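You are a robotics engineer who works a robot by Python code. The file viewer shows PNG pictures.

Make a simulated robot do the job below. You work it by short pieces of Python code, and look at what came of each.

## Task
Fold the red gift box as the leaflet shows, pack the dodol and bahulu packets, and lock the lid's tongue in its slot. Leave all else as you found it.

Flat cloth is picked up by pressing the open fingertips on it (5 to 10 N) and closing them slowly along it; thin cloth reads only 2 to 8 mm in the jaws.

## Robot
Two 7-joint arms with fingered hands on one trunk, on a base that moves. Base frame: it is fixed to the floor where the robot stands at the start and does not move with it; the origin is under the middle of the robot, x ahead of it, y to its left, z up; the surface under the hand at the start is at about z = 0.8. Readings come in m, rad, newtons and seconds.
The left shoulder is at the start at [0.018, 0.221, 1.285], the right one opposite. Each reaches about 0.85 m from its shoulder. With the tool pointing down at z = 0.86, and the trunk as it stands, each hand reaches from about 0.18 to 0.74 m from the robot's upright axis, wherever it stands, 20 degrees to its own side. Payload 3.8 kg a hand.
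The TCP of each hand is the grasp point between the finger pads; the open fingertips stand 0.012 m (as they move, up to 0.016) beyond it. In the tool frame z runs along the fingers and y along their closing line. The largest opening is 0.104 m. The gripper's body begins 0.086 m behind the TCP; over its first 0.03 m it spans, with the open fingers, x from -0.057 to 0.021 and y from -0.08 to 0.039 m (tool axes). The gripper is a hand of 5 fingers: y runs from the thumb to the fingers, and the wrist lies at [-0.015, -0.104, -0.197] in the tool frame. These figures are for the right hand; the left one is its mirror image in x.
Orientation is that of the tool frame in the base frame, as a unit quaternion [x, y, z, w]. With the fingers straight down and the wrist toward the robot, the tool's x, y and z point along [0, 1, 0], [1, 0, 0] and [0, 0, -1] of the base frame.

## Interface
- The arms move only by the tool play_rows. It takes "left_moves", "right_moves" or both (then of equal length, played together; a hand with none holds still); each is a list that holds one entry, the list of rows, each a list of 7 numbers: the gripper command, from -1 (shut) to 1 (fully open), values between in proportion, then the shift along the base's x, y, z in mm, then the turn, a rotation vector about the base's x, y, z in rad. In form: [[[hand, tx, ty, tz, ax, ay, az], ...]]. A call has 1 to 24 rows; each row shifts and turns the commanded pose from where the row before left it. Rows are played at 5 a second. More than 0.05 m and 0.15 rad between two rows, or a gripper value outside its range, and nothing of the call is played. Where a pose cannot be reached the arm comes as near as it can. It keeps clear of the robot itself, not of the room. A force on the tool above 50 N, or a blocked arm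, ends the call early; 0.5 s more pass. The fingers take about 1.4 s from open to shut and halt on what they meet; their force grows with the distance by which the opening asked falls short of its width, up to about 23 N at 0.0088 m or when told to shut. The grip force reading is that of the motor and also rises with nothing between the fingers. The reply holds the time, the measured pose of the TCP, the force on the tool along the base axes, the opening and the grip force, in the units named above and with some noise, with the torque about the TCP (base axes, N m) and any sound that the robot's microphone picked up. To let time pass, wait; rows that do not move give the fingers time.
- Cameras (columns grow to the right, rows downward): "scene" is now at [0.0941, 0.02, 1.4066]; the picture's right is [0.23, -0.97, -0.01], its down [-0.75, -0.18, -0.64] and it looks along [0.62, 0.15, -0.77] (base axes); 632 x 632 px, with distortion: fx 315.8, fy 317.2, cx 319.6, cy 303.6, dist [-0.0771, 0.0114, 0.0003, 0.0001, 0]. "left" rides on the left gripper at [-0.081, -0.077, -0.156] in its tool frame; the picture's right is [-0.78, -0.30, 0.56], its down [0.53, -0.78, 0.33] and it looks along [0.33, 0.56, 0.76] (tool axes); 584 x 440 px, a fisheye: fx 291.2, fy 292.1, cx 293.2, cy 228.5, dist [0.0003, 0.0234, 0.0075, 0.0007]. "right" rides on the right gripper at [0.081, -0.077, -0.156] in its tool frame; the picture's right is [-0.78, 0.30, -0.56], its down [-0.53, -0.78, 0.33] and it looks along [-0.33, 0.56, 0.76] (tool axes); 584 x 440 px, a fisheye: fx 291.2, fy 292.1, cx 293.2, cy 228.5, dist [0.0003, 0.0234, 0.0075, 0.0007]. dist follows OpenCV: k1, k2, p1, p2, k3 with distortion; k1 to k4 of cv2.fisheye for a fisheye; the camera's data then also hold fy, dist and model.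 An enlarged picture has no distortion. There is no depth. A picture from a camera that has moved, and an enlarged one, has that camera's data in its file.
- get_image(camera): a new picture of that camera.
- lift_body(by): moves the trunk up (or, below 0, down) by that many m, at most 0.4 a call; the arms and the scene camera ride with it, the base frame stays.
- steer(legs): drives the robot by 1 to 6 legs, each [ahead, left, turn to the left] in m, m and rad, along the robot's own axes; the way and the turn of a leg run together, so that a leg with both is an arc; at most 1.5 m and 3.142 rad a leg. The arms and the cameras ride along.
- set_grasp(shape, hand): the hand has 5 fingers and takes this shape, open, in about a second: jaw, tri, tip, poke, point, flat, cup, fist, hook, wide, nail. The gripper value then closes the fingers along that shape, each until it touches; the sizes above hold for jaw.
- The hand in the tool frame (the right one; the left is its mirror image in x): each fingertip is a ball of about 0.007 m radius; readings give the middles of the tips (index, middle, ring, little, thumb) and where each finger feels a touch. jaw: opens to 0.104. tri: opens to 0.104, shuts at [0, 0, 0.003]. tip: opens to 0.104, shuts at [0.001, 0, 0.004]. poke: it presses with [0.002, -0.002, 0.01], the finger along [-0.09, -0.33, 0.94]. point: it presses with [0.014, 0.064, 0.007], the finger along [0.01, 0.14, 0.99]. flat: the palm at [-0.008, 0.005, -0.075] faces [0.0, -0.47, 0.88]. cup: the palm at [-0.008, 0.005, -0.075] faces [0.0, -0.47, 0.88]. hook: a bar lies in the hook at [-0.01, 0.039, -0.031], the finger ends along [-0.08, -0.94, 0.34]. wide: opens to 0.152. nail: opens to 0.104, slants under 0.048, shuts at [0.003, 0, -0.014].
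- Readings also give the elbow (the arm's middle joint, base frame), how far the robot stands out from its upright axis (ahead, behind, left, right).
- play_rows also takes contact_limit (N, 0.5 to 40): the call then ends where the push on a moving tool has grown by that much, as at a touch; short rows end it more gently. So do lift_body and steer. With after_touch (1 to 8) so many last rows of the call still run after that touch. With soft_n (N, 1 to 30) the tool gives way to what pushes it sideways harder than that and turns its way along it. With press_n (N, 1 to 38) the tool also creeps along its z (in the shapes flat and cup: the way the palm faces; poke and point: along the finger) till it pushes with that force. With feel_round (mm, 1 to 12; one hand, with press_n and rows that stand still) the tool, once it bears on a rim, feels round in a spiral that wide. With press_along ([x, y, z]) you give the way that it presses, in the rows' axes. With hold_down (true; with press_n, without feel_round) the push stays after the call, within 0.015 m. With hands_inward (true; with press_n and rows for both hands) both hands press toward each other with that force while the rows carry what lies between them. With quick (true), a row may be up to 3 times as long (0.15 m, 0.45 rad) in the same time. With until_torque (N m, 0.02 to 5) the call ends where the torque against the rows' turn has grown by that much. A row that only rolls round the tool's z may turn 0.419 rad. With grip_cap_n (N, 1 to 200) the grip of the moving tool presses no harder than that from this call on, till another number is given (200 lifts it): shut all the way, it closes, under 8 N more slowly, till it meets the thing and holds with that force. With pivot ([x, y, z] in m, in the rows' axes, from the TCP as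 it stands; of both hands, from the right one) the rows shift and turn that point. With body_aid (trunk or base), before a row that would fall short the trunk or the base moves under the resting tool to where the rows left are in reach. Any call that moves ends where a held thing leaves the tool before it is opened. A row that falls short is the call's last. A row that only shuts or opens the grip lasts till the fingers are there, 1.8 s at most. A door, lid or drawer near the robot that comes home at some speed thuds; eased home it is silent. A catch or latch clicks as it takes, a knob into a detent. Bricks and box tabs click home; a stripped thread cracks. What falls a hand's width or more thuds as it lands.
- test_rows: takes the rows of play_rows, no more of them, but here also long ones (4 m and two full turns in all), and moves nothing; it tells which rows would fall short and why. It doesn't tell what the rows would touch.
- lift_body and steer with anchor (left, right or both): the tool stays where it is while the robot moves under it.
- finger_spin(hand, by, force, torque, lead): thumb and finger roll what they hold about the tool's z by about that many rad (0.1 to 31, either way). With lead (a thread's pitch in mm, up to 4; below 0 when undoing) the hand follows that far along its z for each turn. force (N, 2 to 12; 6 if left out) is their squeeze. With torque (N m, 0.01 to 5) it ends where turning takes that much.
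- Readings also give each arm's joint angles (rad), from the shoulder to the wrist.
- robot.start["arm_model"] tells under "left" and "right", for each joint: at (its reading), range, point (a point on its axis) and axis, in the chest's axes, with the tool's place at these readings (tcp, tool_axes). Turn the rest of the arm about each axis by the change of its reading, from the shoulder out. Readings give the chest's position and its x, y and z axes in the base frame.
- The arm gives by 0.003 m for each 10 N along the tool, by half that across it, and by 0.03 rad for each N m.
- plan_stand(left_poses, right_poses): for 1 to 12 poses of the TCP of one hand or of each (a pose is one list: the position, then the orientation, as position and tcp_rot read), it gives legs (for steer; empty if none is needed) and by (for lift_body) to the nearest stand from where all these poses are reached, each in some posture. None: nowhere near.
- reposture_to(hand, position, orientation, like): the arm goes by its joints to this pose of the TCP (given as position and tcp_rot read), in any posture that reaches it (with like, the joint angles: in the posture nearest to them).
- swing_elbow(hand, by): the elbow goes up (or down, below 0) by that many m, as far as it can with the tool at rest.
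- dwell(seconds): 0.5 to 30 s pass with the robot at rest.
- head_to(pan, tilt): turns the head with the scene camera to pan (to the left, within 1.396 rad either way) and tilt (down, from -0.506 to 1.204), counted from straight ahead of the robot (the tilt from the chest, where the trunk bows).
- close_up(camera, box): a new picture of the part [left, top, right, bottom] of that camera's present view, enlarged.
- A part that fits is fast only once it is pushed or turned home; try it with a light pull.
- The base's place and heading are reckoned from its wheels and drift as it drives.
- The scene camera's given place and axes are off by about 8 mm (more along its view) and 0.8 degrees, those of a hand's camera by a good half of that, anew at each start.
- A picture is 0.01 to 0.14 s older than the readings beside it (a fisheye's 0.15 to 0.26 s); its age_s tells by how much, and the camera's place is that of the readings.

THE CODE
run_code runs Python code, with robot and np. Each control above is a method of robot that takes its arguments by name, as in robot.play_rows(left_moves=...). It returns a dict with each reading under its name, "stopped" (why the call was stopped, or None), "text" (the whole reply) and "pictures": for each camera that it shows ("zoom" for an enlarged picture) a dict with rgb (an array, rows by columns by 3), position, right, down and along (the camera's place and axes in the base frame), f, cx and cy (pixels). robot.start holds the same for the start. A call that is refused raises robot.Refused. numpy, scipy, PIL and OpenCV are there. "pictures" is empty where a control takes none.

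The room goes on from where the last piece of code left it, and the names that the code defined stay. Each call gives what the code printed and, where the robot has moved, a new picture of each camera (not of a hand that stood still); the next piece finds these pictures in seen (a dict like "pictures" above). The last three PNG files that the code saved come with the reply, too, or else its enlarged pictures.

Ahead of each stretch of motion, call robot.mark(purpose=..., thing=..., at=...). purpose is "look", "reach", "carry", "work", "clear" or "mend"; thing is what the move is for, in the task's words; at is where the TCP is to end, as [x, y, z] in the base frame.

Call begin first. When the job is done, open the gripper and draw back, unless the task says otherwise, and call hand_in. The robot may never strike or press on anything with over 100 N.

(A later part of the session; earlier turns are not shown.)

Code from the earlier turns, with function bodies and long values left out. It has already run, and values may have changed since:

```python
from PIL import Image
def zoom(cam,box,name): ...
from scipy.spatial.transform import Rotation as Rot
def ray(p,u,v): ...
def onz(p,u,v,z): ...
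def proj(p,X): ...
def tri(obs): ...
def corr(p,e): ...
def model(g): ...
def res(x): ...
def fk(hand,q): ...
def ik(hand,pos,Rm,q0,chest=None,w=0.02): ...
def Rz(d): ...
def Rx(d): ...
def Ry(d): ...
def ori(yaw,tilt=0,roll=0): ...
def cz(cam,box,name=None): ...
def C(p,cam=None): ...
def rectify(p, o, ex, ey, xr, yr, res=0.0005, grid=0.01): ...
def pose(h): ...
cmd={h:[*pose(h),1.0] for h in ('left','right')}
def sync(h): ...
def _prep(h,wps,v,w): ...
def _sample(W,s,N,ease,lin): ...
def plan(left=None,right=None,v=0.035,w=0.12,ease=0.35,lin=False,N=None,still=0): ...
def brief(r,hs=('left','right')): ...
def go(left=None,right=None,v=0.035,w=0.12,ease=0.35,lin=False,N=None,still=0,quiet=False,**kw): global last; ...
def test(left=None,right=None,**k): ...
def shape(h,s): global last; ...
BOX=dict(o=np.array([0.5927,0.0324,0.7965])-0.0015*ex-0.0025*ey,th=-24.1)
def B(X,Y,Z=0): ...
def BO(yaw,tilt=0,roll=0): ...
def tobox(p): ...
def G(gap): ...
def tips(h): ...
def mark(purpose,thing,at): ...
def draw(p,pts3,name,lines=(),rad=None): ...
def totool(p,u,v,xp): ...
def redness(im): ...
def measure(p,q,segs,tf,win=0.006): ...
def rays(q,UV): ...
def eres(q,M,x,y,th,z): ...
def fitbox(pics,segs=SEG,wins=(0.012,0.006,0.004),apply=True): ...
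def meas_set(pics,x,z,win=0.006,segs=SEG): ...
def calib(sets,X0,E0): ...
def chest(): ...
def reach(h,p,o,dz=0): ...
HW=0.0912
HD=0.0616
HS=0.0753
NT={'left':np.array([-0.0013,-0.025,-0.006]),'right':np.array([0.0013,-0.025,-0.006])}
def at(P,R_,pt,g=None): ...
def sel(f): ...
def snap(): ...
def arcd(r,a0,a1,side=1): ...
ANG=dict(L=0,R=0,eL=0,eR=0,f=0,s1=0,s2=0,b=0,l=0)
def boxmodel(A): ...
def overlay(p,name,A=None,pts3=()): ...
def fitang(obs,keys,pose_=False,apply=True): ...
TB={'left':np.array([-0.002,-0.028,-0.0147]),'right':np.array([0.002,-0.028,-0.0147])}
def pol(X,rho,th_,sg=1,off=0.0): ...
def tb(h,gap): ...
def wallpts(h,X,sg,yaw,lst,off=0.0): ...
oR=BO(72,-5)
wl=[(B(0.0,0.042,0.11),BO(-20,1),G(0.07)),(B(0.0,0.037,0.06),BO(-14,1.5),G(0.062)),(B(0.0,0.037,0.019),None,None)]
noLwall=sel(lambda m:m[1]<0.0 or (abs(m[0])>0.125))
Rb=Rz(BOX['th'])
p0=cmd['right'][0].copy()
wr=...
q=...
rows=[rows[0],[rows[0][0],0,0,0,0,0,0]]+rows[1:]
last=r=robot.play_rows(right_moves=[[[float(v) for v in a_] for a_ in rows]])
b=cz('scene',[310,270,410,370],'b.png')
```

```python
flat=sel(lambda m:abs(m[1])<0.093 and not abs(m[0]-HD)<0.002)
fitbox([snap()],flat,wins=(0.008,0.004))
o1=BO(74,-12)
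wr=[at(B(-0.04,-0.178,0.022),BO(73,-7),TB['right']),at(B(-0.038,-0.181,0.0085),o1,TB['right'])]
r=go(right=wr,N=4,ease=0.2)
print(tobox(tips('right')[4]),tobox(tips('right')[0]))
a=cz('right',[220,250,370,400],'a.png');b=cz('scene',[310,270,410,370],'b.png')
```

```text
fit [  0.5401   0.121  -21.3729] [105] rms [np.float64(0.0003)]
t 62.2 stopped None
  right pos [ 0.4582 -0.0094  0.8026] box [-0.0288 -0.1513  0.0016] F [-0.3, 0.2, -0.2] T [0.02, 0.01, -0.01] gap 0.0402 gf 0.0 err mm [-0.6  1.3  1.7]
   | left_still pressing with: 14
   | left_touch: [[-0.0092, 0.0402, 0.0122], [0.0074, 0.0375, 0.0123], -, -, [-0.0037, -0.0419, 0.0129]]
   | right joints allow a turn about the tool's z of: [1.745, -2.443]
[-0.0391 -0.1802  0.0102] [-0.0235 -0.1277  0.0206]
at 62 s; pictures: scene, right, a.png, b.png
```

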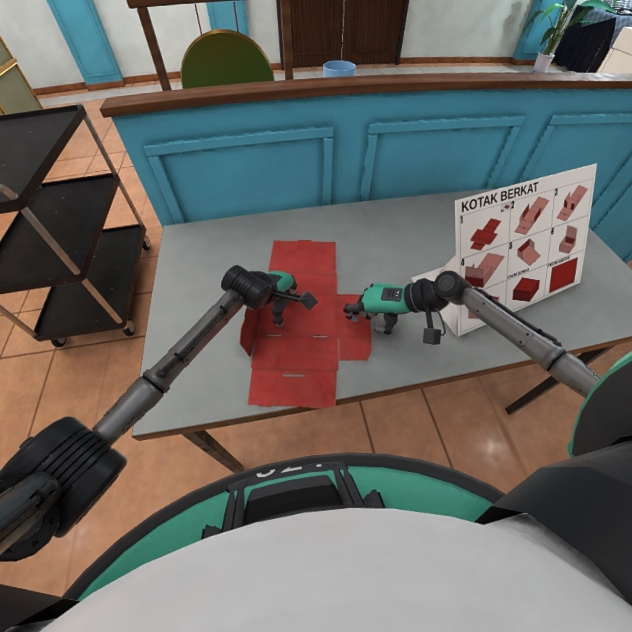

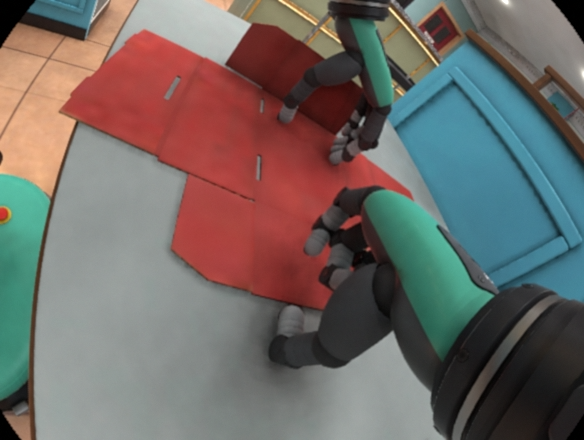

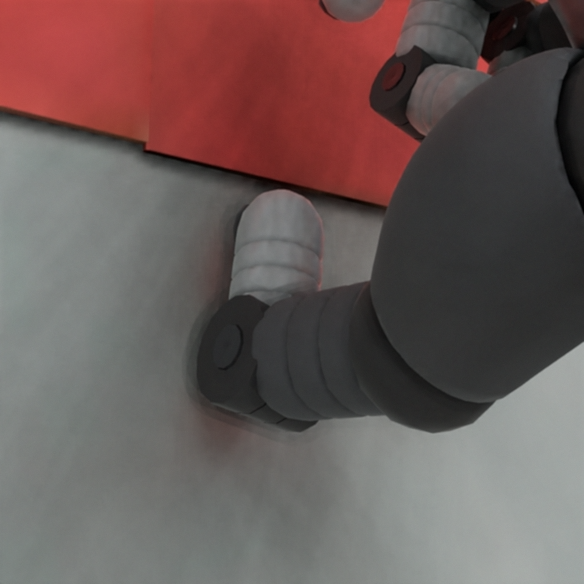

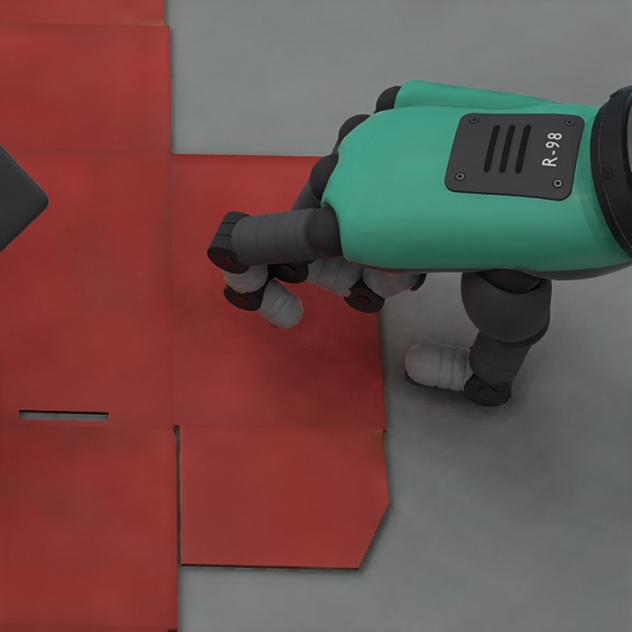

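```python
fitang([(b,{'tfR':(387,430),'e1R':(359,568),'e0R':(181,564),'e2R':(389,502)})],['R','eR'])
sync('right');Rb=Rz(BOX['th'])
mark('mend','right side wall of the box',B(-0.03,-0.12,0.045))
o1=BO(78,-5)
r=go(right=[at(B(-0.036,-0.178,0.0072),o1,TB['right'])],N=3,ease=0.2)
r=go(right=[(None,None,None)],N=2,press_n=2.5,quiet=True)
r=go(right=[(cmd['right'][0]+Rb@[0,0.013,0],None,None)],N=7,ease=0,contact_limit=5)
print(tobox(tips('right')[4]),last['right_fingertips'])
def edge_lift(h,r0,dirv,angs,comp,pt,tilt0,yaw,k=0.35,sgn=1):
    p,R_=cmd[h][0],cmd[h][1];c0=p+R_@pt;W=[]
    for a_,c_ in zip(angs,comp):
        t=np.radians(a_)
        c=c0+dirv*(r0*(1-np.cos(t))+c_*np.cos(t))+np.array([0,0,r0*np.sin(t)-c_*np.sin(t)+0.0008])
        ax=np.cross([0,0,1],dirv)
        Rn=Rot.from_rotvec(ax*t*k).as_matrix()@R_
        W.append((c-Rn@pt,Rn,None))
    return W
def play(h,W,**kw):
    global last
    rows=[];p,R_,g=cmd[h]
    for p2,R2,g2 in W:
        p2=p if p2 is None else p2;R2=R_ if R2 is None else R2;g=g if g2 is None else g2
        rows.append([float(v) for v in [g,*((p2-p)*1000),*Rot.from_matrix(R2@R_.T).as_rotvec()]]);p,R_=p2,R2
    last=robot.play_rows(**{h+'_moves':[rows]},**kw);cmd[h]=[p,R_,g]
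    if last['stopped']: sync(h)
    brief(last,[h]);return last
W=edge_lift('right',0.0753,Rb@[0,1,0],[0,0,3,8,14,20,26,32,38,44],[0.0015,0.0015,0.0018,0.002,0.0022,0.0024,0.0026,0.0028,0.003,0.003],np.array([0.003,-0.023,-0.0075]),-5,78)
print(tobox(W[-1][0]+W[-1][1]@np.array([0,0.0275,-0.0136])))
r=play('right',W)
print(tobox(tips('right')[4]))
a=cz('right',[220,250,370,400],'a.png');b=cz('scene',[310,270,410,370],'b.png')
```

```text
{'R': np.float64(0.8), 'eR': np.float64(0.4)} [] res mm [0.6 0.  0.2 0.2]
t 63.7 stopped None
  right pos [ 0.4598 -0.0083  0.7948] box [-0.0277 -0.1497 -0.0062] F [0.1, 0.0, 0.5] T [-0.05, 0.01, 0.03] gap 0.0404 gf 0.0 err mm [ 0.4  0.1 -1.2]
   | left_still pressing with: 14
   | left_touch: [[-0.0088, 0.0394, 0.012], [0.0064, 0.0373, 0.012], -, -, [-0.0043, -0.0419, 0.0119]]
   | right_touch: [-, -, -, -, [-0.0019, -0.0307, -0.0071]]
   | right joints allow a turn about the tool's z of: [2.618, -2.269]
t 66.2 stopped stopped in row 7 (right hand): the force on the tool changed by as much as was asked; the commanded pose now lies on the row's line, as far along as the tool got
  right pos [ 0.4626 -0.0023  0.7949] box [-0.0273 -0.1431 -0.0061] F [0.1, -0.9, 2.0] T [-0.07, 0.02, 0.05] gap 0.0404 gf 0.1 err mm [0. 0. 0.]
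   | left_still pressing with: 14
   | left_touch: [[-0.009, 0.0402, 0.0116], [0.0074, 0.0375, 0.012], -, -, [-0.0036, -0.042, 0.0114]]
   | right_touch: [-, -, -, -, [0.0008, -0.0277, -0.0068]]
   | right joints allow a turn about the tool's z of: [2.094, -2.269]
   | stopped in row 7 (right hand): the force on the tool changed by as much as was asked; the commanded pose now lies on the row's line, as far along as the tool got
[-0.0351 -0.1714  0.0062] [[0.0015, 0.0275, -0.0136], [-0.0089, -0.0042, -0.0478], [-0.0246, -0.007, -0.0559], [-0.0368, -0.0079, -0.0619], [0.0019, -0.0282, -0.0147]]
[-0.022  -0.0931  0.0476]
t 68.8 stopped None
  right pos [0.4698 0.0153 0.8406] box [-0.027  -0.1241  0.0396] F [-2.5, -4.0, 3.4] T [-0.04, 0.07, 0.04] gap 0.0413 gf 0.1 err mm [-0.5 -2.   0.4]
   | left_still pressing with: 14
   | left_touch: [[-0.009, 0.0404, 0.0123], [0.0074, 0.0372, 0.0117], -, -, [-0.003, -0.0414, 0.0127]]
   | right_touch: [-, -, -, -, [0.0115, -0.0238, -0.0088]]
   | right joints allow a turn about the tool's z of: [2.269, -2.443]
[-0.0386 -0.1482  0.0592]
at 69 s; pictures: scene, right, a.png, b.png
```

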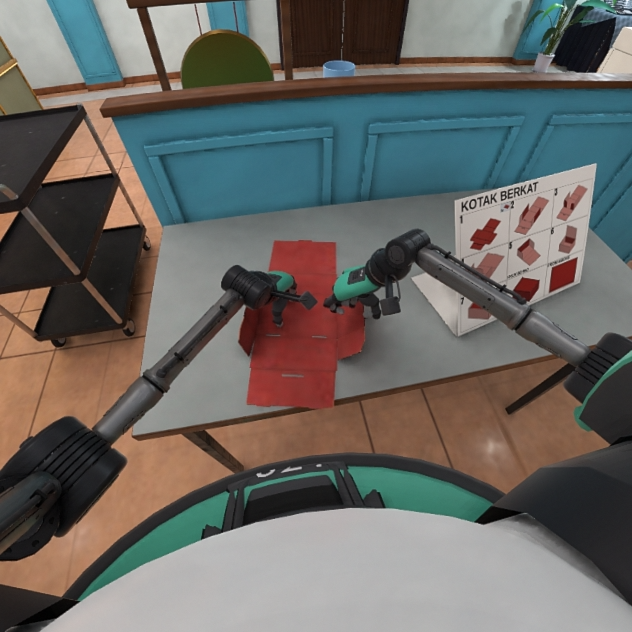

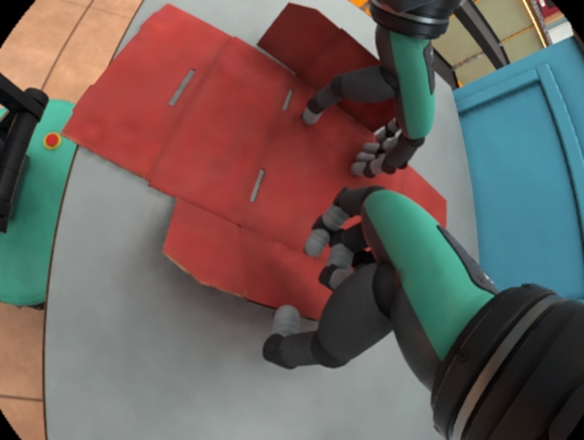

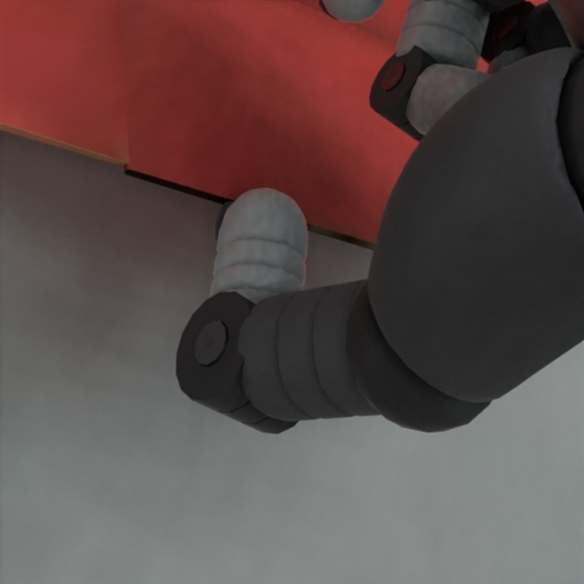

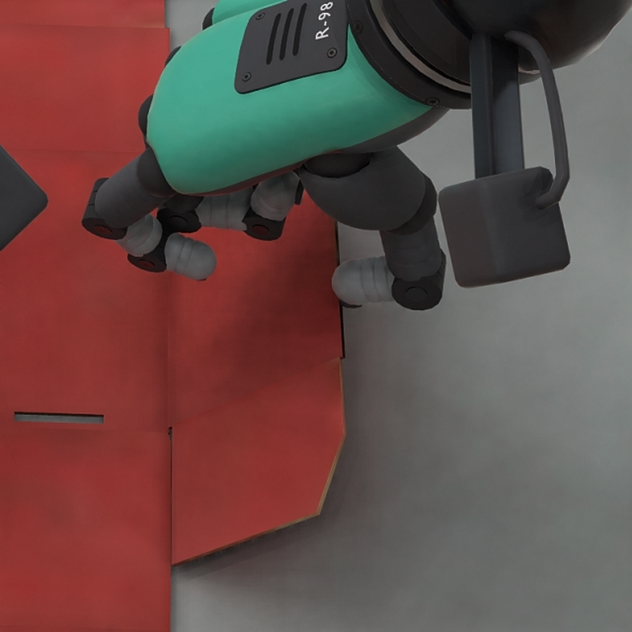

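```python
fitbox([snap()],flat,wins=(0.008,0.004))
fitang([(b,{'tfR':(342,358),'e1R':(319,515),'e0R':(173,564),'e2R':(344,436)})],['R','eR'])
wr=[at(pol(-0.036,0.089,40,-1),BO(78,4),TB['right']),at(pol(-0.036,0.090,24,-1),BO(78,-6),TB['right']),at(pol(-0.036,0.089,5.5,-1),BO(78,-14),TB['right'])]
r=go(right=wr,v=0.014,ease=0.2)
print(tobox(tips('right')[4]),tobox(tips('right')[0]))
b=cz('scene',[310,270,410,370],'b.png')
```

```text
fit [  0.5398   0.1219 -21.9175] [94] rms [np.float64(0.0003)]
{'R': np.float64(41.9), 'eR': np.float64(0.1)} [] res mm [0.5 0.3 0.5 0.8]
t 70.3 stopped None
  right pos [ 0.4584 -0.0061  0.8028] box [-0.0278 -0.1491  0.0018] F [0.3, -0.5, 0.0] T [-0.01, 0.0, -0.03] gap 0.0405 gf 0.0 err mm [ 0.3  1.  -0.5]
   | left_still pressing with: 14
   | left_touch: [[-0.0101, 0.0407, 0.0116], [0.0087, 0.0374, 0.0117], -, -, [-0.0041, -0.0416, 0.0122]]
   | right joints allow a turn about the tool's z of: [1.92, -2.269]
[-0.0364 -0.179   0.0099] [-0.0243 -0.126   0.0218]
at 70 s; pictures: scene, right, b.png
```

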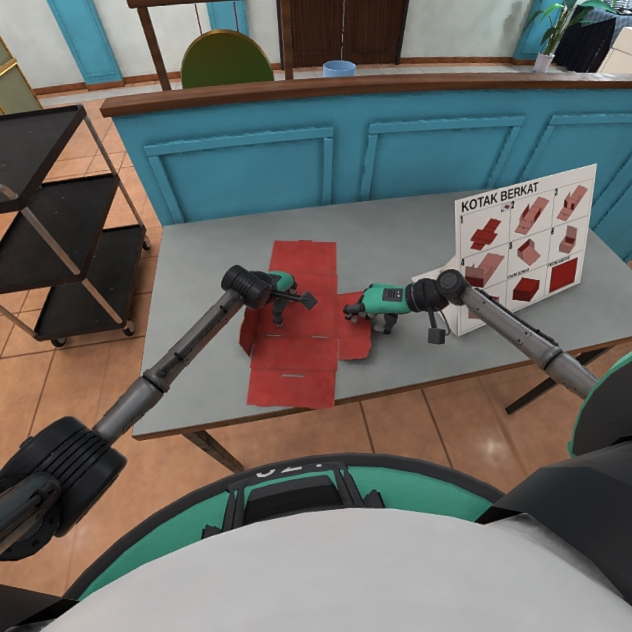

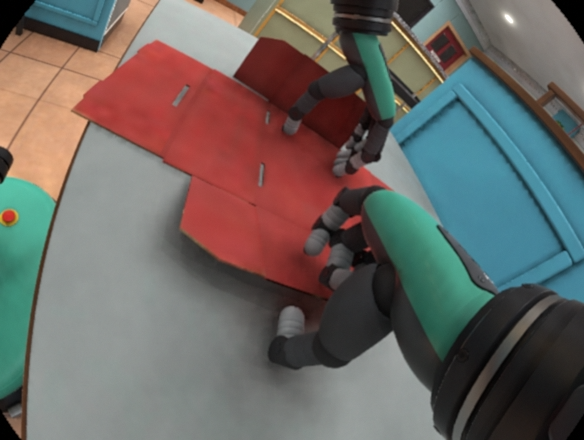

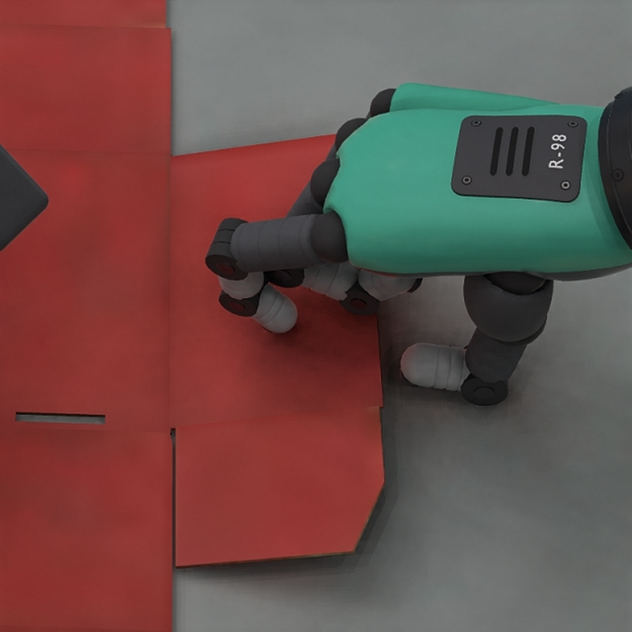

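```python
fitang([(b,{'tfR':(381,407),'e1R':(354,552),'e0R':(177,566),'e2R':(384,483)})],['R','eR'])
sync('right');mark('work','right side wall of the box',B(-0.03,-0.035,0.027))
wr=wallpts('right',-0.036,-1,79,[(0.078,6,-14,0.04),(0.073,12,-15,0.04),(0.070,24,-17,0.04),(0.066,40,-19,0.04),(0.062,57,-23,0.038),(0.058,75,-28,0.036),(0.054,95,-32,0.03),(0.050,115,-34,0.026),(0.049,129,-33,0.024)],0.0)
r=go(right=wr,v=0.013,ease=0.3)
a=cz('scene',[290,270,390,370],'a.png')
r=go(right=wallpts('right',-0.036,-1,79,[(0.049,140,-32,0.024)]),v=0.004,contact_limit=8,still=3)
b=cz('scene',[290,270,390,370],'b.png');print(tobox(tips('right')[4]),tobox(tips('right')[0]))
```

```text
{'R': np.float64(15.0), 'eR': np.float64(0.5)} [] res mm [0.5 0.3 0.5 0.5]
t 73.2 stopped None
  right pos [0.4989 0.0981 0.839 ] box [-0.0291 -0.0373  0.038 ] F [-0.9, 0.0, 0.2] T [-0.02, -0.02, 0.06] gap 0.0235 gf 0.1 err mm [ 0.1 -0.6  0.3]
   | left_still pressing with: 14
   | left_touch: [[-0.0094, 0.0402, 0.0117], [0.0091, 0.0372, 0.0107], -, -, [-0.0043, -0.0428, 0.0122]]
   | right_touch: [-, -, -, -, [0.0086, -0.0126, -0.0089]]
   | right joints allow a turn about the tool's z of: [0.524, -2.269]
t 74.6 stopped None
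  right pos [0.5002 0.1028 0.8338] box [-0.0296 -0.0325  0.0328] F [-2.8, -3.4, 3.3] T [-0.07, 0.06, 0.02] gap 0.0243 gf 0.0 err mm [-1.1 -2.   2.1]
   | left_mean force: [0.76, 2.23, 14.0]
   | left_still pressing with: 14
   | left_touch: [[-0.0092, 0.0401, 0.0124], [0.0075, 0.0375, 0.0112], -, -, [-0.0027, -0.0418, 0.0121]]
   | right_mean force: [-1.98, -3.6, 3.96]
   | right_touch: [-, -, -, -, [0.0078, -0.0169, -0.0087]]
   | right joints allow a turn about the tool's z of: [0.524, -2.269]
[-0.0364 -0.0562  0.0343] [-0.0313 -0.0231  0.0556]
at 75 s; pictures: scene, right, a.png, b.png
```

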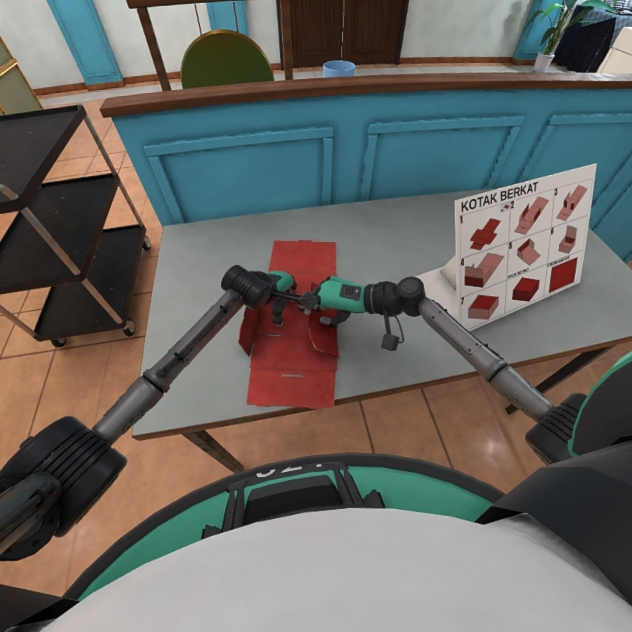

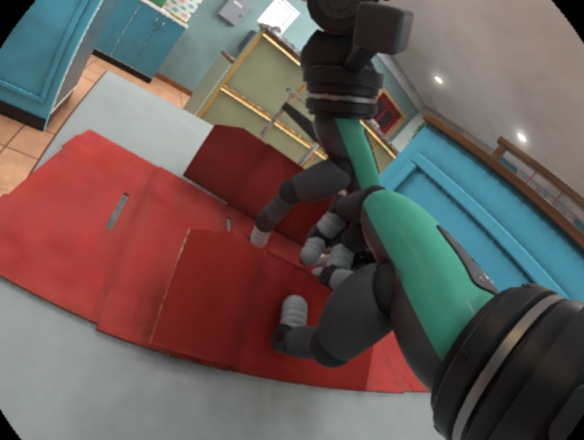

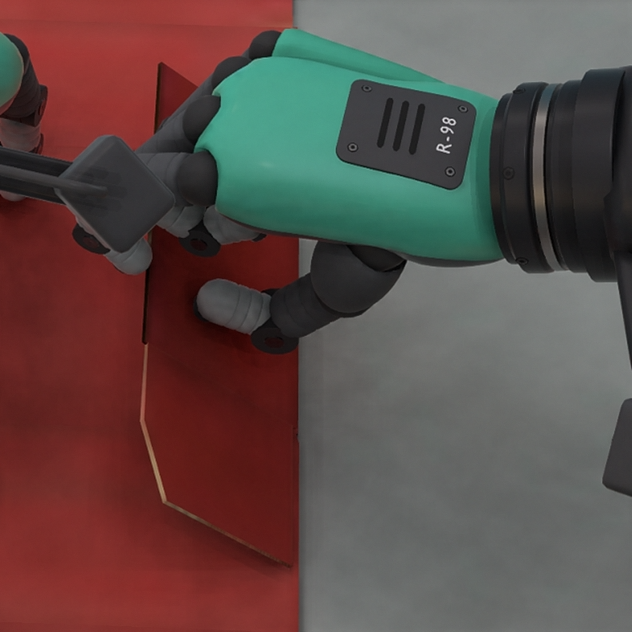

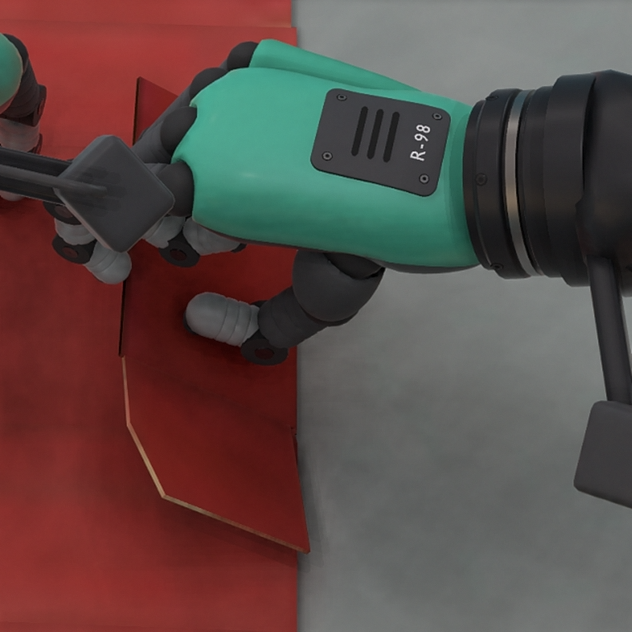

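```python
fitang([(b,{'tfR':(123,356),'e1R':(163,496),'e0R':(308,552),'e2R':(129,424),'tbR':(139,77)})],['R','eR'],apply=False)
r=go(right=wallpts('right',-0.036,-1,79,[(0.049,142.5,-32,0.024)]),N=1,still=4,quiet=True)
print(r['right_contact_force'])
a=cz('scene',[290,270,390,370],'a.png')
wr=wallpts('right',-0.036,-1,79,[(0.053,122,-33,0.026),(0.060,100,-31,0.03),(0.064,80,-28,0.036),(0.068,60,-22,0.044)])
r=go(right=wr,v=0.016,still=1)
b=cz('scene',[290,270,390,370],'b.png');print(tobox(tips('right')[4]))
```

```text
{'R': np.float64(143.7), 'eR': np.float64(-11.2)} [] res mm [0.6 0.3 0.4 0.3 0.3]
[-2.6, -5.5, 5.9]
t 77.4 stopped None
  right pos [0.4776 0.046  0.8592] box [-0.0294 -0.0936  0.0582] F [0.1, 0.3, -0.3] T [-0.03, -0.01, 0.02] gap 0.0427 gf 0.0 err mm [-1.6  0.4  0.6]
   | left_still pressing with: 14
   | left_touch: [[-0.0102, 0.0397, 0.012], [0.009, 0.037, 0.0111], -, -, [-0.0048, -0.0431, 0.0119]]
   | right joints allow a turn about the tool's z of: [1.92, -2.443]
[-0.0371 -0.1263  0.0611]
at 77 s; pictures: scene, right, a.png, b.png
```

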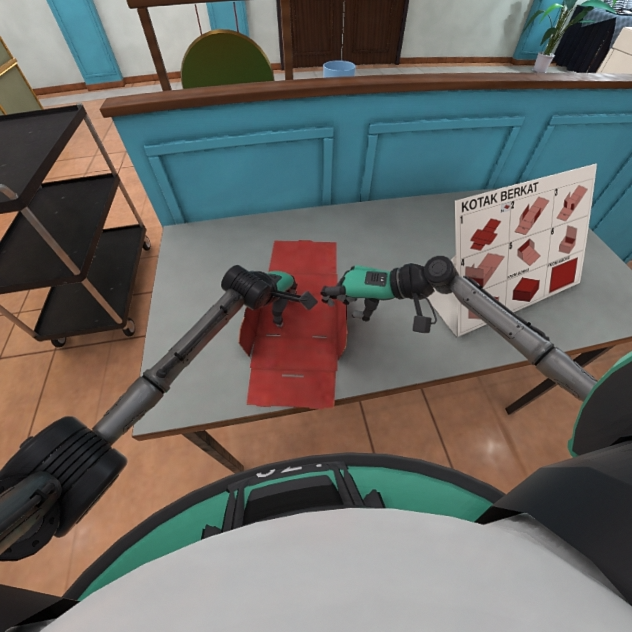

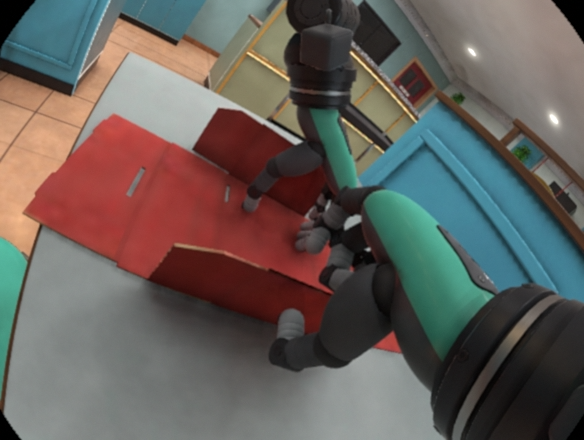

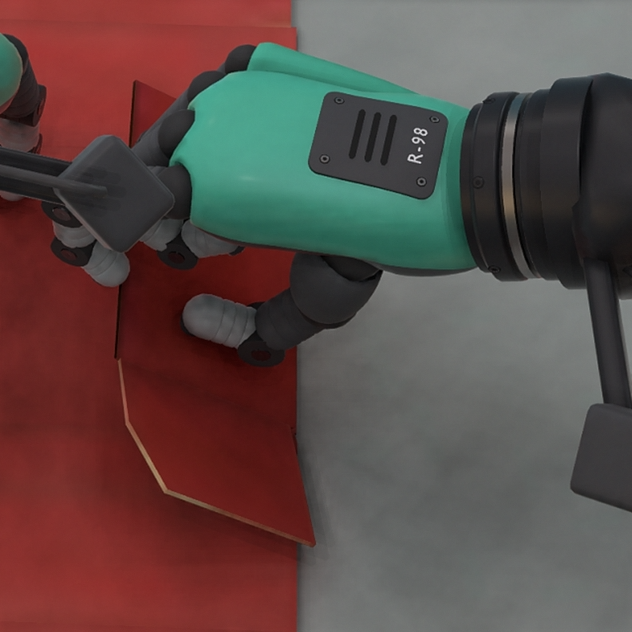

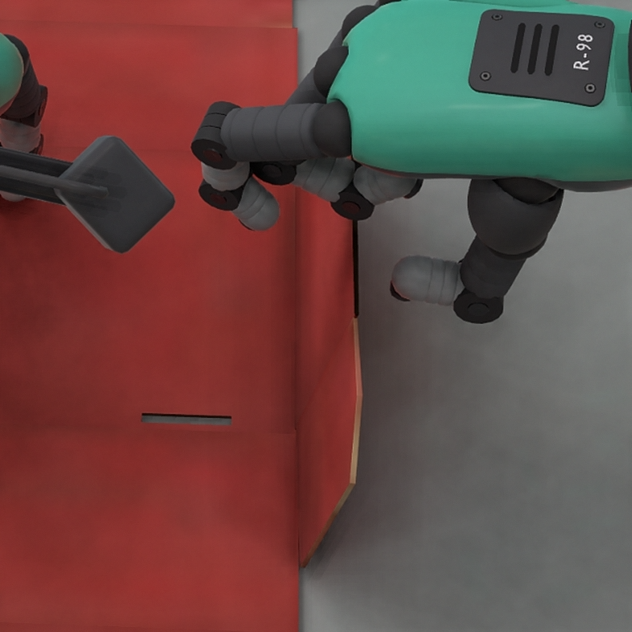

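```python
fitang([(a,{'tfR':(119,359),'e1R':(166,491),'e0R':(315,545),'e2R':(128,424),'tbR':(135,81)})],['R','eR'],apply=False)
fitang([(b,{'tfR':(355,318),'e1R':(353,483),'e0R':(303,569),'e2R':(359,394)})],['R','eR'])
zs6=cz('scene',[225,250,385,410]);overlay(zs6,'a.png')
pR,RR=pose('right')
def totoolR(p,u,v,xp):
    o,d=ray(C(p),u,v);o=RR.T@(o-pR);d=RR.T@d
    return ((o+d*(xp-o[0])/d[0])*1000).round(0)
for n_,uv,xp in [('thumb ball',(415,278),0.002),('thumb IP',(479,306),0.010),('thumb MCP',(512,212),0.002),('idx ball',(258,210),0.002),('idx DIP',(218,196),0.009),('idx PIP',(211,152),0.011),('idx MCP',(330,130),0.008),('mid DIP',(352,207),-0.002),('mid PIP',(275,172),-0.002),('mid tip',(400,185),-0.009)]:
    print(n_,totoolR(b,*uv,xp))
print(last['right_fingertips'])
c=cz('left',[300,0,584,284],'c.png')
```

```text
{'R': np.float64(145.7), 'eR': np.float64(-15.6)} [] res mm [0.8 0.  0.2 0.8 0.3]
{'R': np.float64(78.2), 'eR': np.float64(-2.2)} [] res mm [0.6 0.3 0.5 0.2]
thumb ball [  2. -30. -19.]
thumb IP [ 10. -50. -30.]
thumb MCP [  2. -38. -71.]
idx ball [  2.  28. -18.]
idx DIP [  9.  44. -25.]
idx PIP [ 11.  56. -47.]
idx MCP [  8.  29. -77.]
mid DIP [ -2.   2. -35.]
mid PIP [ -2.  31. -35.]
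mid tip [ -9.  -8. -47.]
[[0.0011, 0.0285, -0.0143], [-0.0092, -0.0036, -0.0471], [-0.0233, -0.0065, -0.0559], [-0.0362, -0.0082, -0.0618], [0.0011, -0.03, -0.0153]]
at 77 s; pictures: a.png, c.png
```

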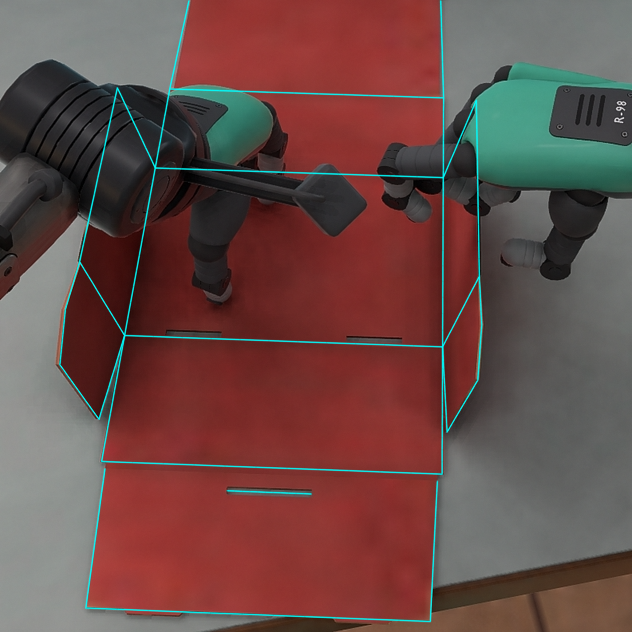

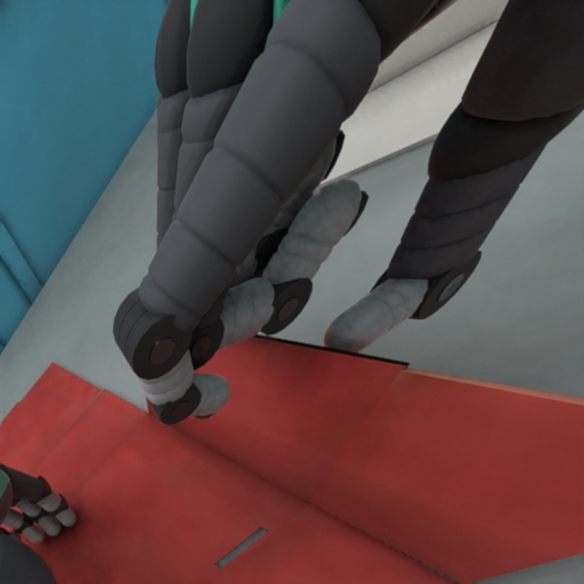

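```python
sync('right');mark('reach','right side wall of the box',B(0.043,-0.092,0.052))
r=go(right=[(B(-0.02,-0.098,0.088),BO(82,-14),None),(B(0.035,-0.099,0.105),BO(89,-2),None)],v=0.025)
shape('right','jaw')
wr=[(B(0.043,-0.098,0.088),BO(90),G(0.07)),(B(0.043,-0.094,0.054),BO(90),G(0.04))]
test(right=wr)
r=go(right=wr,v=0.02)
print(tobox(tips('right')[0]),tobox(tips('right')[4]))
a=cz('scene',[300,250,400,350],'a.png')
```

```text
t 79.0 stopped None
  right pos [0.5362 0.0155 0.9053] box [ 0.0363 -0.1     0.1043] F [-0.6, 0.4, -1.1] T [0.01, 0.01, 0.02] gap 0.0427 gf 0.0 err mm [ 0.9 -1.4 -0.7]
   | left_still pressing with: 14
   | left_touch: [[-0.0102, 0.0405, 0.0124], [0.009, 0.0382, 0.0105], -, -, [-0.0041, -0.0431, 0.0118]]
   | right joints allow a turn about the tool's z of: [3.316, -1.222]
every row is in reach
right fingertips at the last pose, as now bent (base frame): [[0.562, 0.074, 0.851], [0.576, 0.064, 0.85], [0.593, 0.056, 0.852], [0.604, 0.047, 0.869], [0.524, -0.037, 0.853]]
t 81.7 stopped None
  right pos [0.5458 0.0175 0.8551] box [ 0.0445 -0.0946  0.0541] F [-0.3, 0.2, -0.4] T [-0.01, 0.01, 0.0] gap 0.0444 gf 11.5 err mm [ 1.2 -1.1  0.1]
   | left_still pressing with: 14
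   | left_touch: [[-0.0098, 0.0397, 0.012], [0.0099, 0.0364, 0.0111], -, -, [-0.0041, -0.0424, 0.0126]]
   | right joints allow a turn about the tool's z of: [3.491, -0.698]
[ 0.0378 -0.0686  0.0504] [ 0.0448 -0.126   0.0509]
at 82 s; pictures: scene, right, a.png
```

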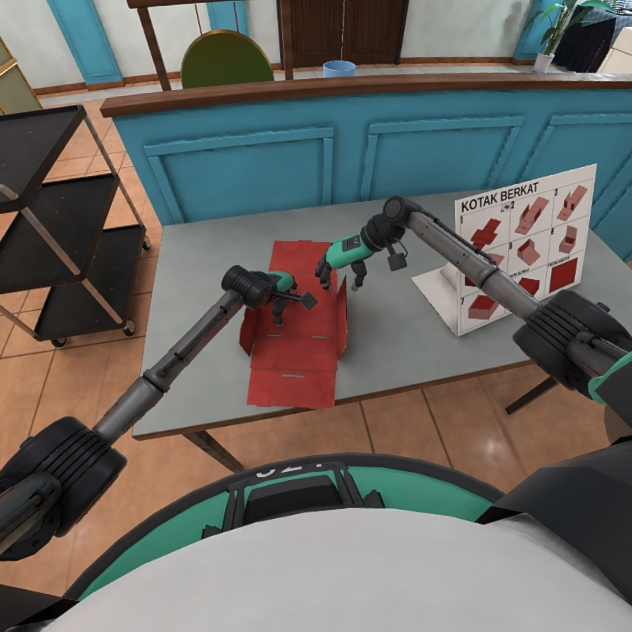

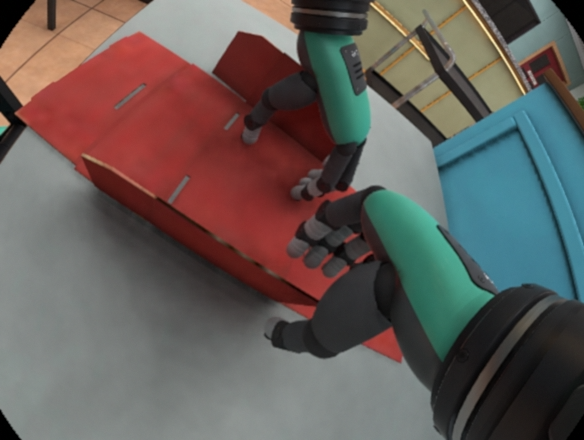

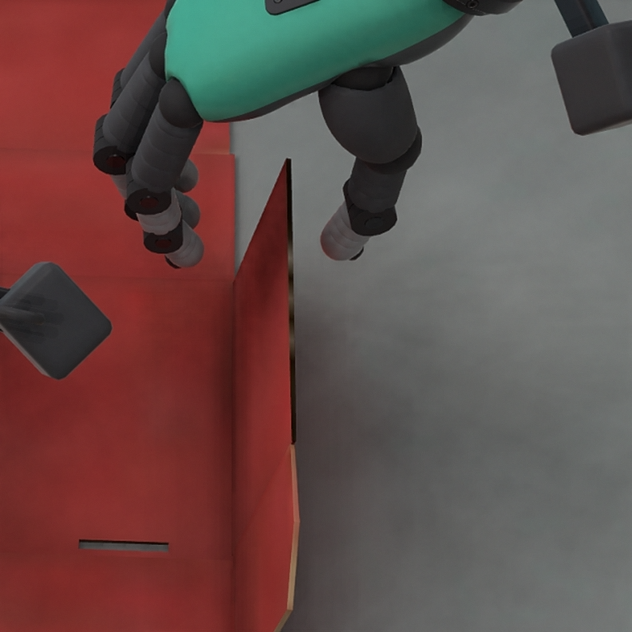

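```python
sync('right')
r=go(right=[(B(0.043,-0.0915,0.054),BO(90),-1)],N=3,still=2,grip_cap_n=15)
print(last['right_fingertips'])
sync('left');sync('right')
mark('clear','red gift box',B(-0.02,0.05,0.12))
r=go(left=[(B(0.0,0.037,0.06),None,None),(B(-0.01,0.045,0.12),BO(-22,2),None)],v=0.03)
a=cz('scene',[225,250,385,410],'a.png')
```

```text
t 83.2 stopped None
  right pos [0.5451 0.0222 0.8548] box [ 0.0421 -0.0905  0.0538] F [-0.8, 0.5, 1.0] T [-0.01, 0.0, -0.03] gap 0.0006 gf 0.1 err mm [-0.5  1.3 -0.2]
   | left_mean force: [0.53, 1.82, 14.09]
   | left_still pressing with: 14
   | left_touch: [[-0.0098, 0.039, 0.0117], [0.0089, 0.0378, 0.0108], -, -, [-0.0033, -0.0427, 0.0124]]
   | right_mean force: [-0.22, 0.09, -0.22]
   | right_touch: [-, -, -, -, [-0.0004, -0.0043, 0.0017]]
   | right joints allow a turn about the tool's z of: [3.491, -0.698]
[[0.0057, 0.0037, 0.004], [-0.011, 0.0041, 0.0036], [-0.0269, 0.0036, -0.0003], [-0.0418, 0.0057, -0.0118], [0.0, -0.0121, 0.0034]]
t 84.5 stopped None
  left pos [0.5455 0.1691 0.913 ] box [-0.0124  0.046   0.112 ] F [-0.5, -0.6, 0.1] T [-0.02, -0.03, 0.0] gap 0.0618 gf 0.1 err mm [-1.8  1.8 -8. ]
   | right_touch: [[0.0063, -0.0017, 0.003], [-0.01, -0.0016, 0.004], -, -, [0.0024, -0.004, 0.0022]]
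   | left joints allow a turn about the tool's z of: [1.571, -1.745]
at 84 s; pictures: scene, right, left, a.png
```

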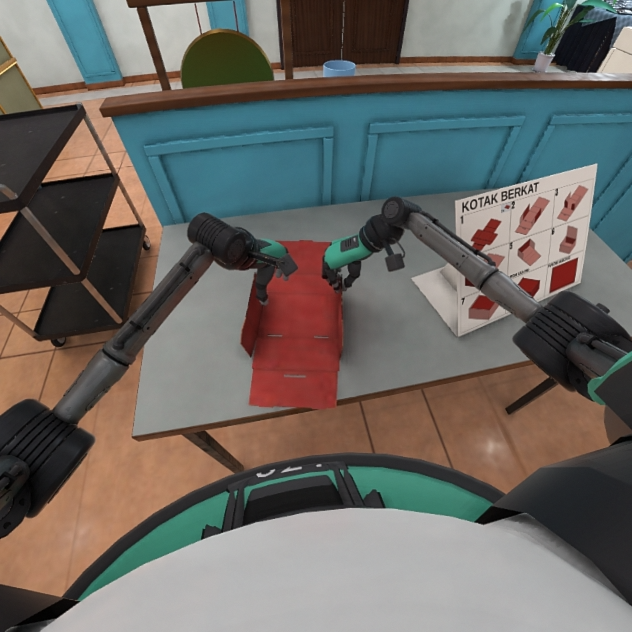

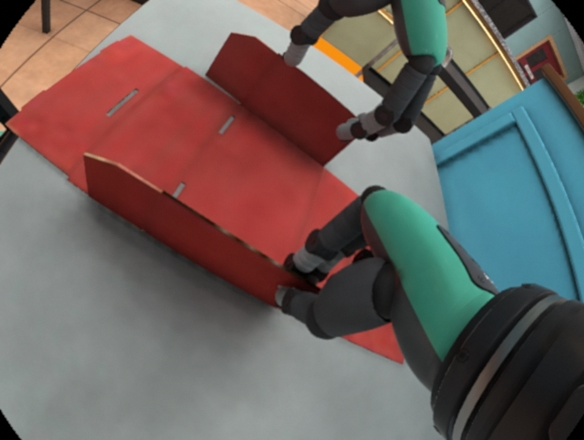

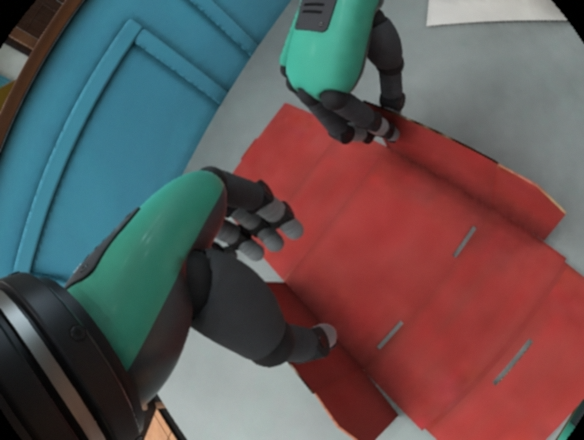

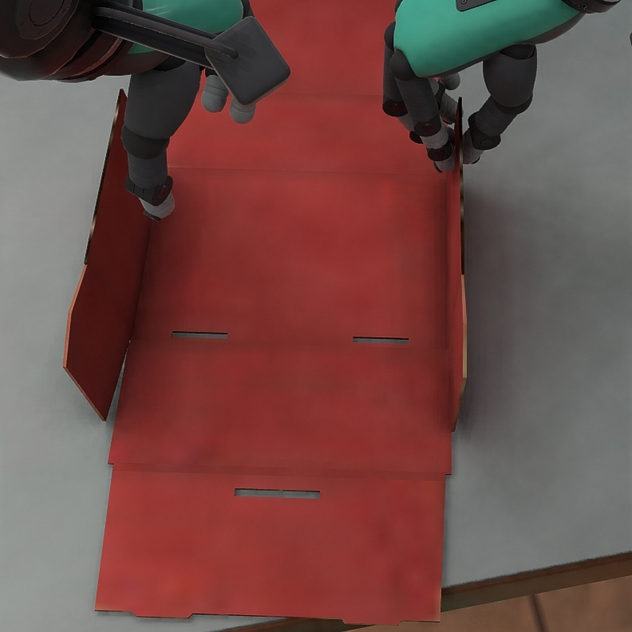

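```python
ANG['R']=90
fitbox([snap()],flat,wins=(0.008,0.004))
shape('left','nail')
sync('left');sync('right')
rel=tobox(cmd['right'][0]);Rrel=Rz(-BOX['th'])@cmd['right'][1];print(rel)
BOX['o']=np.array([0.515,0.17,0.801]);BOX['th']=-8.8
PIP={'left':np.array([-0.003,0.053,-0.040])}
mark('carry','red gift box',B(*rel))
wr=[(B(*rel)+[0,0,0.0003],Rz(BOX['th'])@Rrel,None)]
wl=[(B(-0.05,0.11,0.135),BO(-42,8),G(0.06)),at(B(-0.108,0.135,0.125),BO(-50,15),PIP['left'],G(0.03))]
test(wl,wr,N=11)
r=go(wl,wr,N=11,ease=0.6)
zs7=snap();Image.fromarray(zs7['rgb']).save('a.png')
fitbox([zs7],sel(lambda m:abs(m[1])<0.093 and not abs(m[0]-HD)<0.002 and m[0]>-0.15),wins=(0.012,0.006,0.004))
overlay(zs7,'a.png')
```

```text
fit [  0.5388   0.1191 -21.5207] [51] rms [np.float64(0.0003)]
[ 0.0443 -0.0884  0.053 ]
every row is in reach
left fingertips at the last pose, as now bent (base frame): [[0.426, 0.327, 0.884], [0.413, 0.373, 0.946], [0.425, 0.383, 0.951], [0.434, 0.389, 0.959], [0.37, 0.423, 0.914]]
right fingertips at the last pose, as now bent (base frame): [[0.537, 0.08, 0.851], [0.554, 0.078, 0.851], [0.57, 0.072, 0.854], [0.585, 0.071, 0.866], [0.541, 0.068, 0.853]]
t 88.1 stopped None
  left pos [0.3993 0.375  0.9008] box [-0.1457  0.1849  0.0998] F [-0.4, -0.6, -0.1] T [-0.01, 0.0, 0.02] gap 0.0318 gf 0.0 err mm [-0.3  0.9 -0.3]
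  right pos [0.5431 0.0768 0.8529] box [ 0.042  -0.0878  0.0519] F [-1.4, 0.4, 0.9] T [-0.02, 0.03, 0.03] gap 0.0 gf 14.5 err mm [-2.1  0.9 -1.4]
   | right_touch: [[0.0061, -0.0018, 0.0035], [-0.0108, -0.0022, 0.003], -, -, [0.0014, -0.0041, 0.0028]]
   | left joints allow a turn about the tool's z of: [3.316, -1.92]
   | right joints allow a turn about the tool's z of: [3.491, -0.698]
fit [  0.5173   0.1633 -11.6091] [56] rms [np.float64(0.0003)]
at 88 s; pictures: scene, right, left, a.png
```

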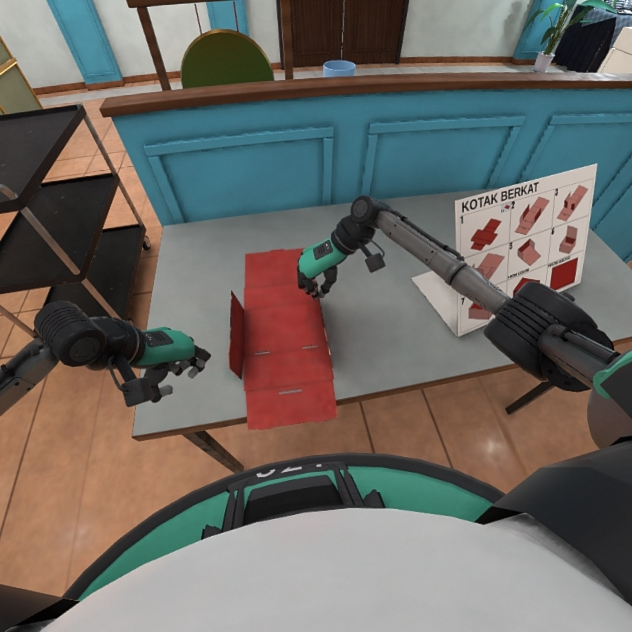

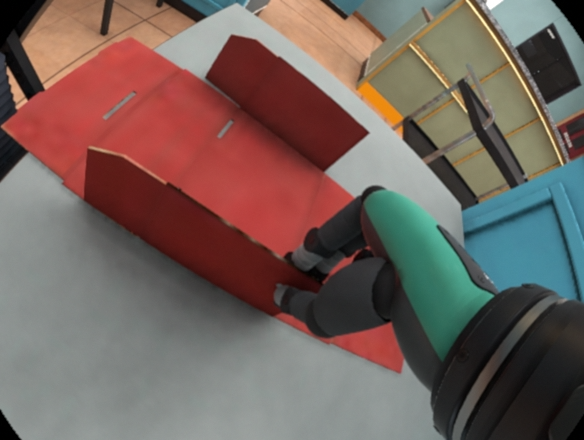

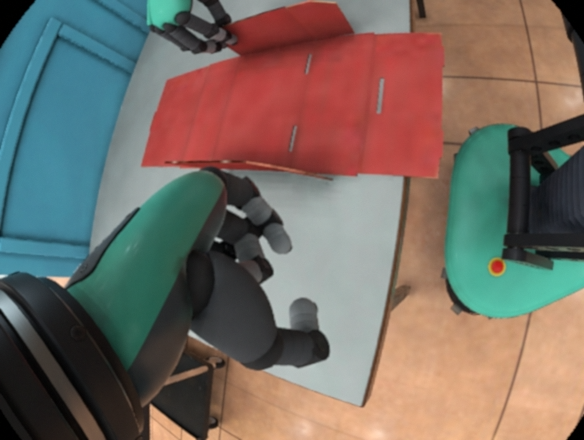

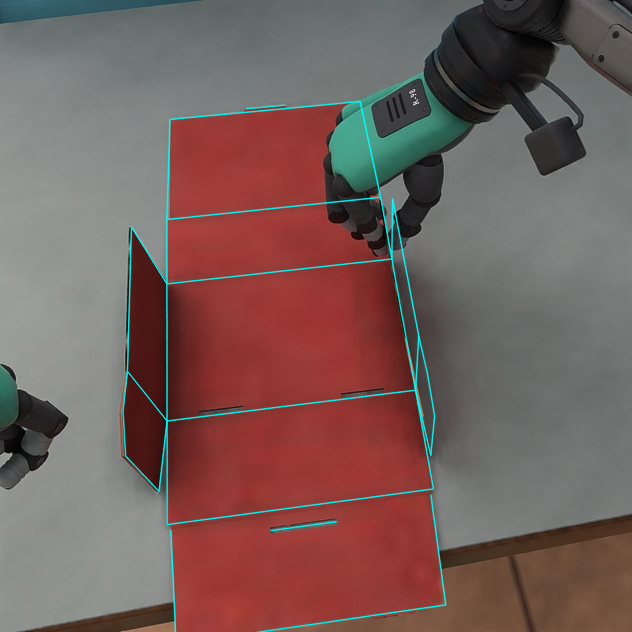

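```python
sync('right');sync('left');print(tobox(cmd['right'][0]))
z=cmd['right'][0][2]-0.801
r=go(right=[(B(tobox(cmd['right'][0])[0],-0.0885,z),BO(90),None)],N=2,still=3,press_n=7,hold_down=True,grip_cap_n=200)
inner=sel(lambda m:abs(m[1])<0.093 and not abs(m[0]-HD)<0.002 and m[0]>-0.15)
zs7=snap();fitbox([zs7],inner,wins=(0.006,0.004))
def earpt(sg,e,r_,h,off,phi):
    ph=np.radians(phi);t=np.radians(e)
    u=np.array([0,sg*np.cos(ph),np.sin(ph)]);n=np.array([0,-sg*np.sin(ph),np.cos(ph)])
    d=-np.cos(t)*np.array([1.,0,0])+np.sin(t)*n;no=-np.sin(t)*np.array([1.,0,0])-np.cos(t)*n
    P=np.array([-HD,sg*HW,0.0013])+d*r_+no*off
    return B(*(P+u*(h-P[2])/u[2]))
mark('reach','left ear of the box',B(-0.14,0.17,0.005))
wl=[at(B(-0.106,0.128,0.07),BO(-50,15),PIP['left']),at(B(-0.105,0.122,0.031),BO(-50,15),PIP['left'])]
r=go(left=wl,v=0.028)
print(tobox(tips('left')[0]),tobox(tips('left')[4]))
a=cz('scene',[170,310,290,430]);overlay(a,'a.png',pts3=[pose('left')[0]+pose('left')[1]@PIP['left']])
```

```text
[ 0.0426 -0.0795  0.0519]
t 89.4 stopped None
  right pos [0.5417 0.0673 0.8533] box [ 0.0432 -0.0891  0.0523] F [0.5, 0.6, 5.0] T [0.06, 0.02, 0.04] gap 0.0 gf 22.8 err mm [0. 0. 0.]
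   | left_mean force: [0.05, -0.05, 0.0]
   | right_mean force: [0.38, 0.55, 6.84]
   | right_still pressing with: 7
   | right_touch: [[0.0076, -0.0023, 0.0038], [-0.0127, -0.0026, 0.0031], -, -, [0.0002, -0.0034, 0.0017]]
   | right joints allow a turn about the tool's z of: [3.491, -0.698]
fit [  0.5187   0.1631 -11.865 ] [55] rms [np.float64(0.0003)]
t 90.6 stopped None
  left pos [0.4138 0.3599 0.8072] box [-0.1431  0.171   0.0062] F [-0.3, -0.7, 0.5] T [0.03, 0.01, -0.01] gap 0.0307 gf 0.0 err mm [-0.8  0.1  0.1]
   | right_still pressing with: 7
   | right_touch: [[0.0056, -0.002, 0.0041], [-0.0117, -0.0015, 0.004], -, -, [0.0014, -0.004, 0.002]]
   | left joints allow a turn about the tool's z of: [3.142, -2.269]
[-0.1283  0.151   0.0138] [-0.1563  0.1841  0.026 ]
at 91 s; pictures: scene, right, left, a.png
```

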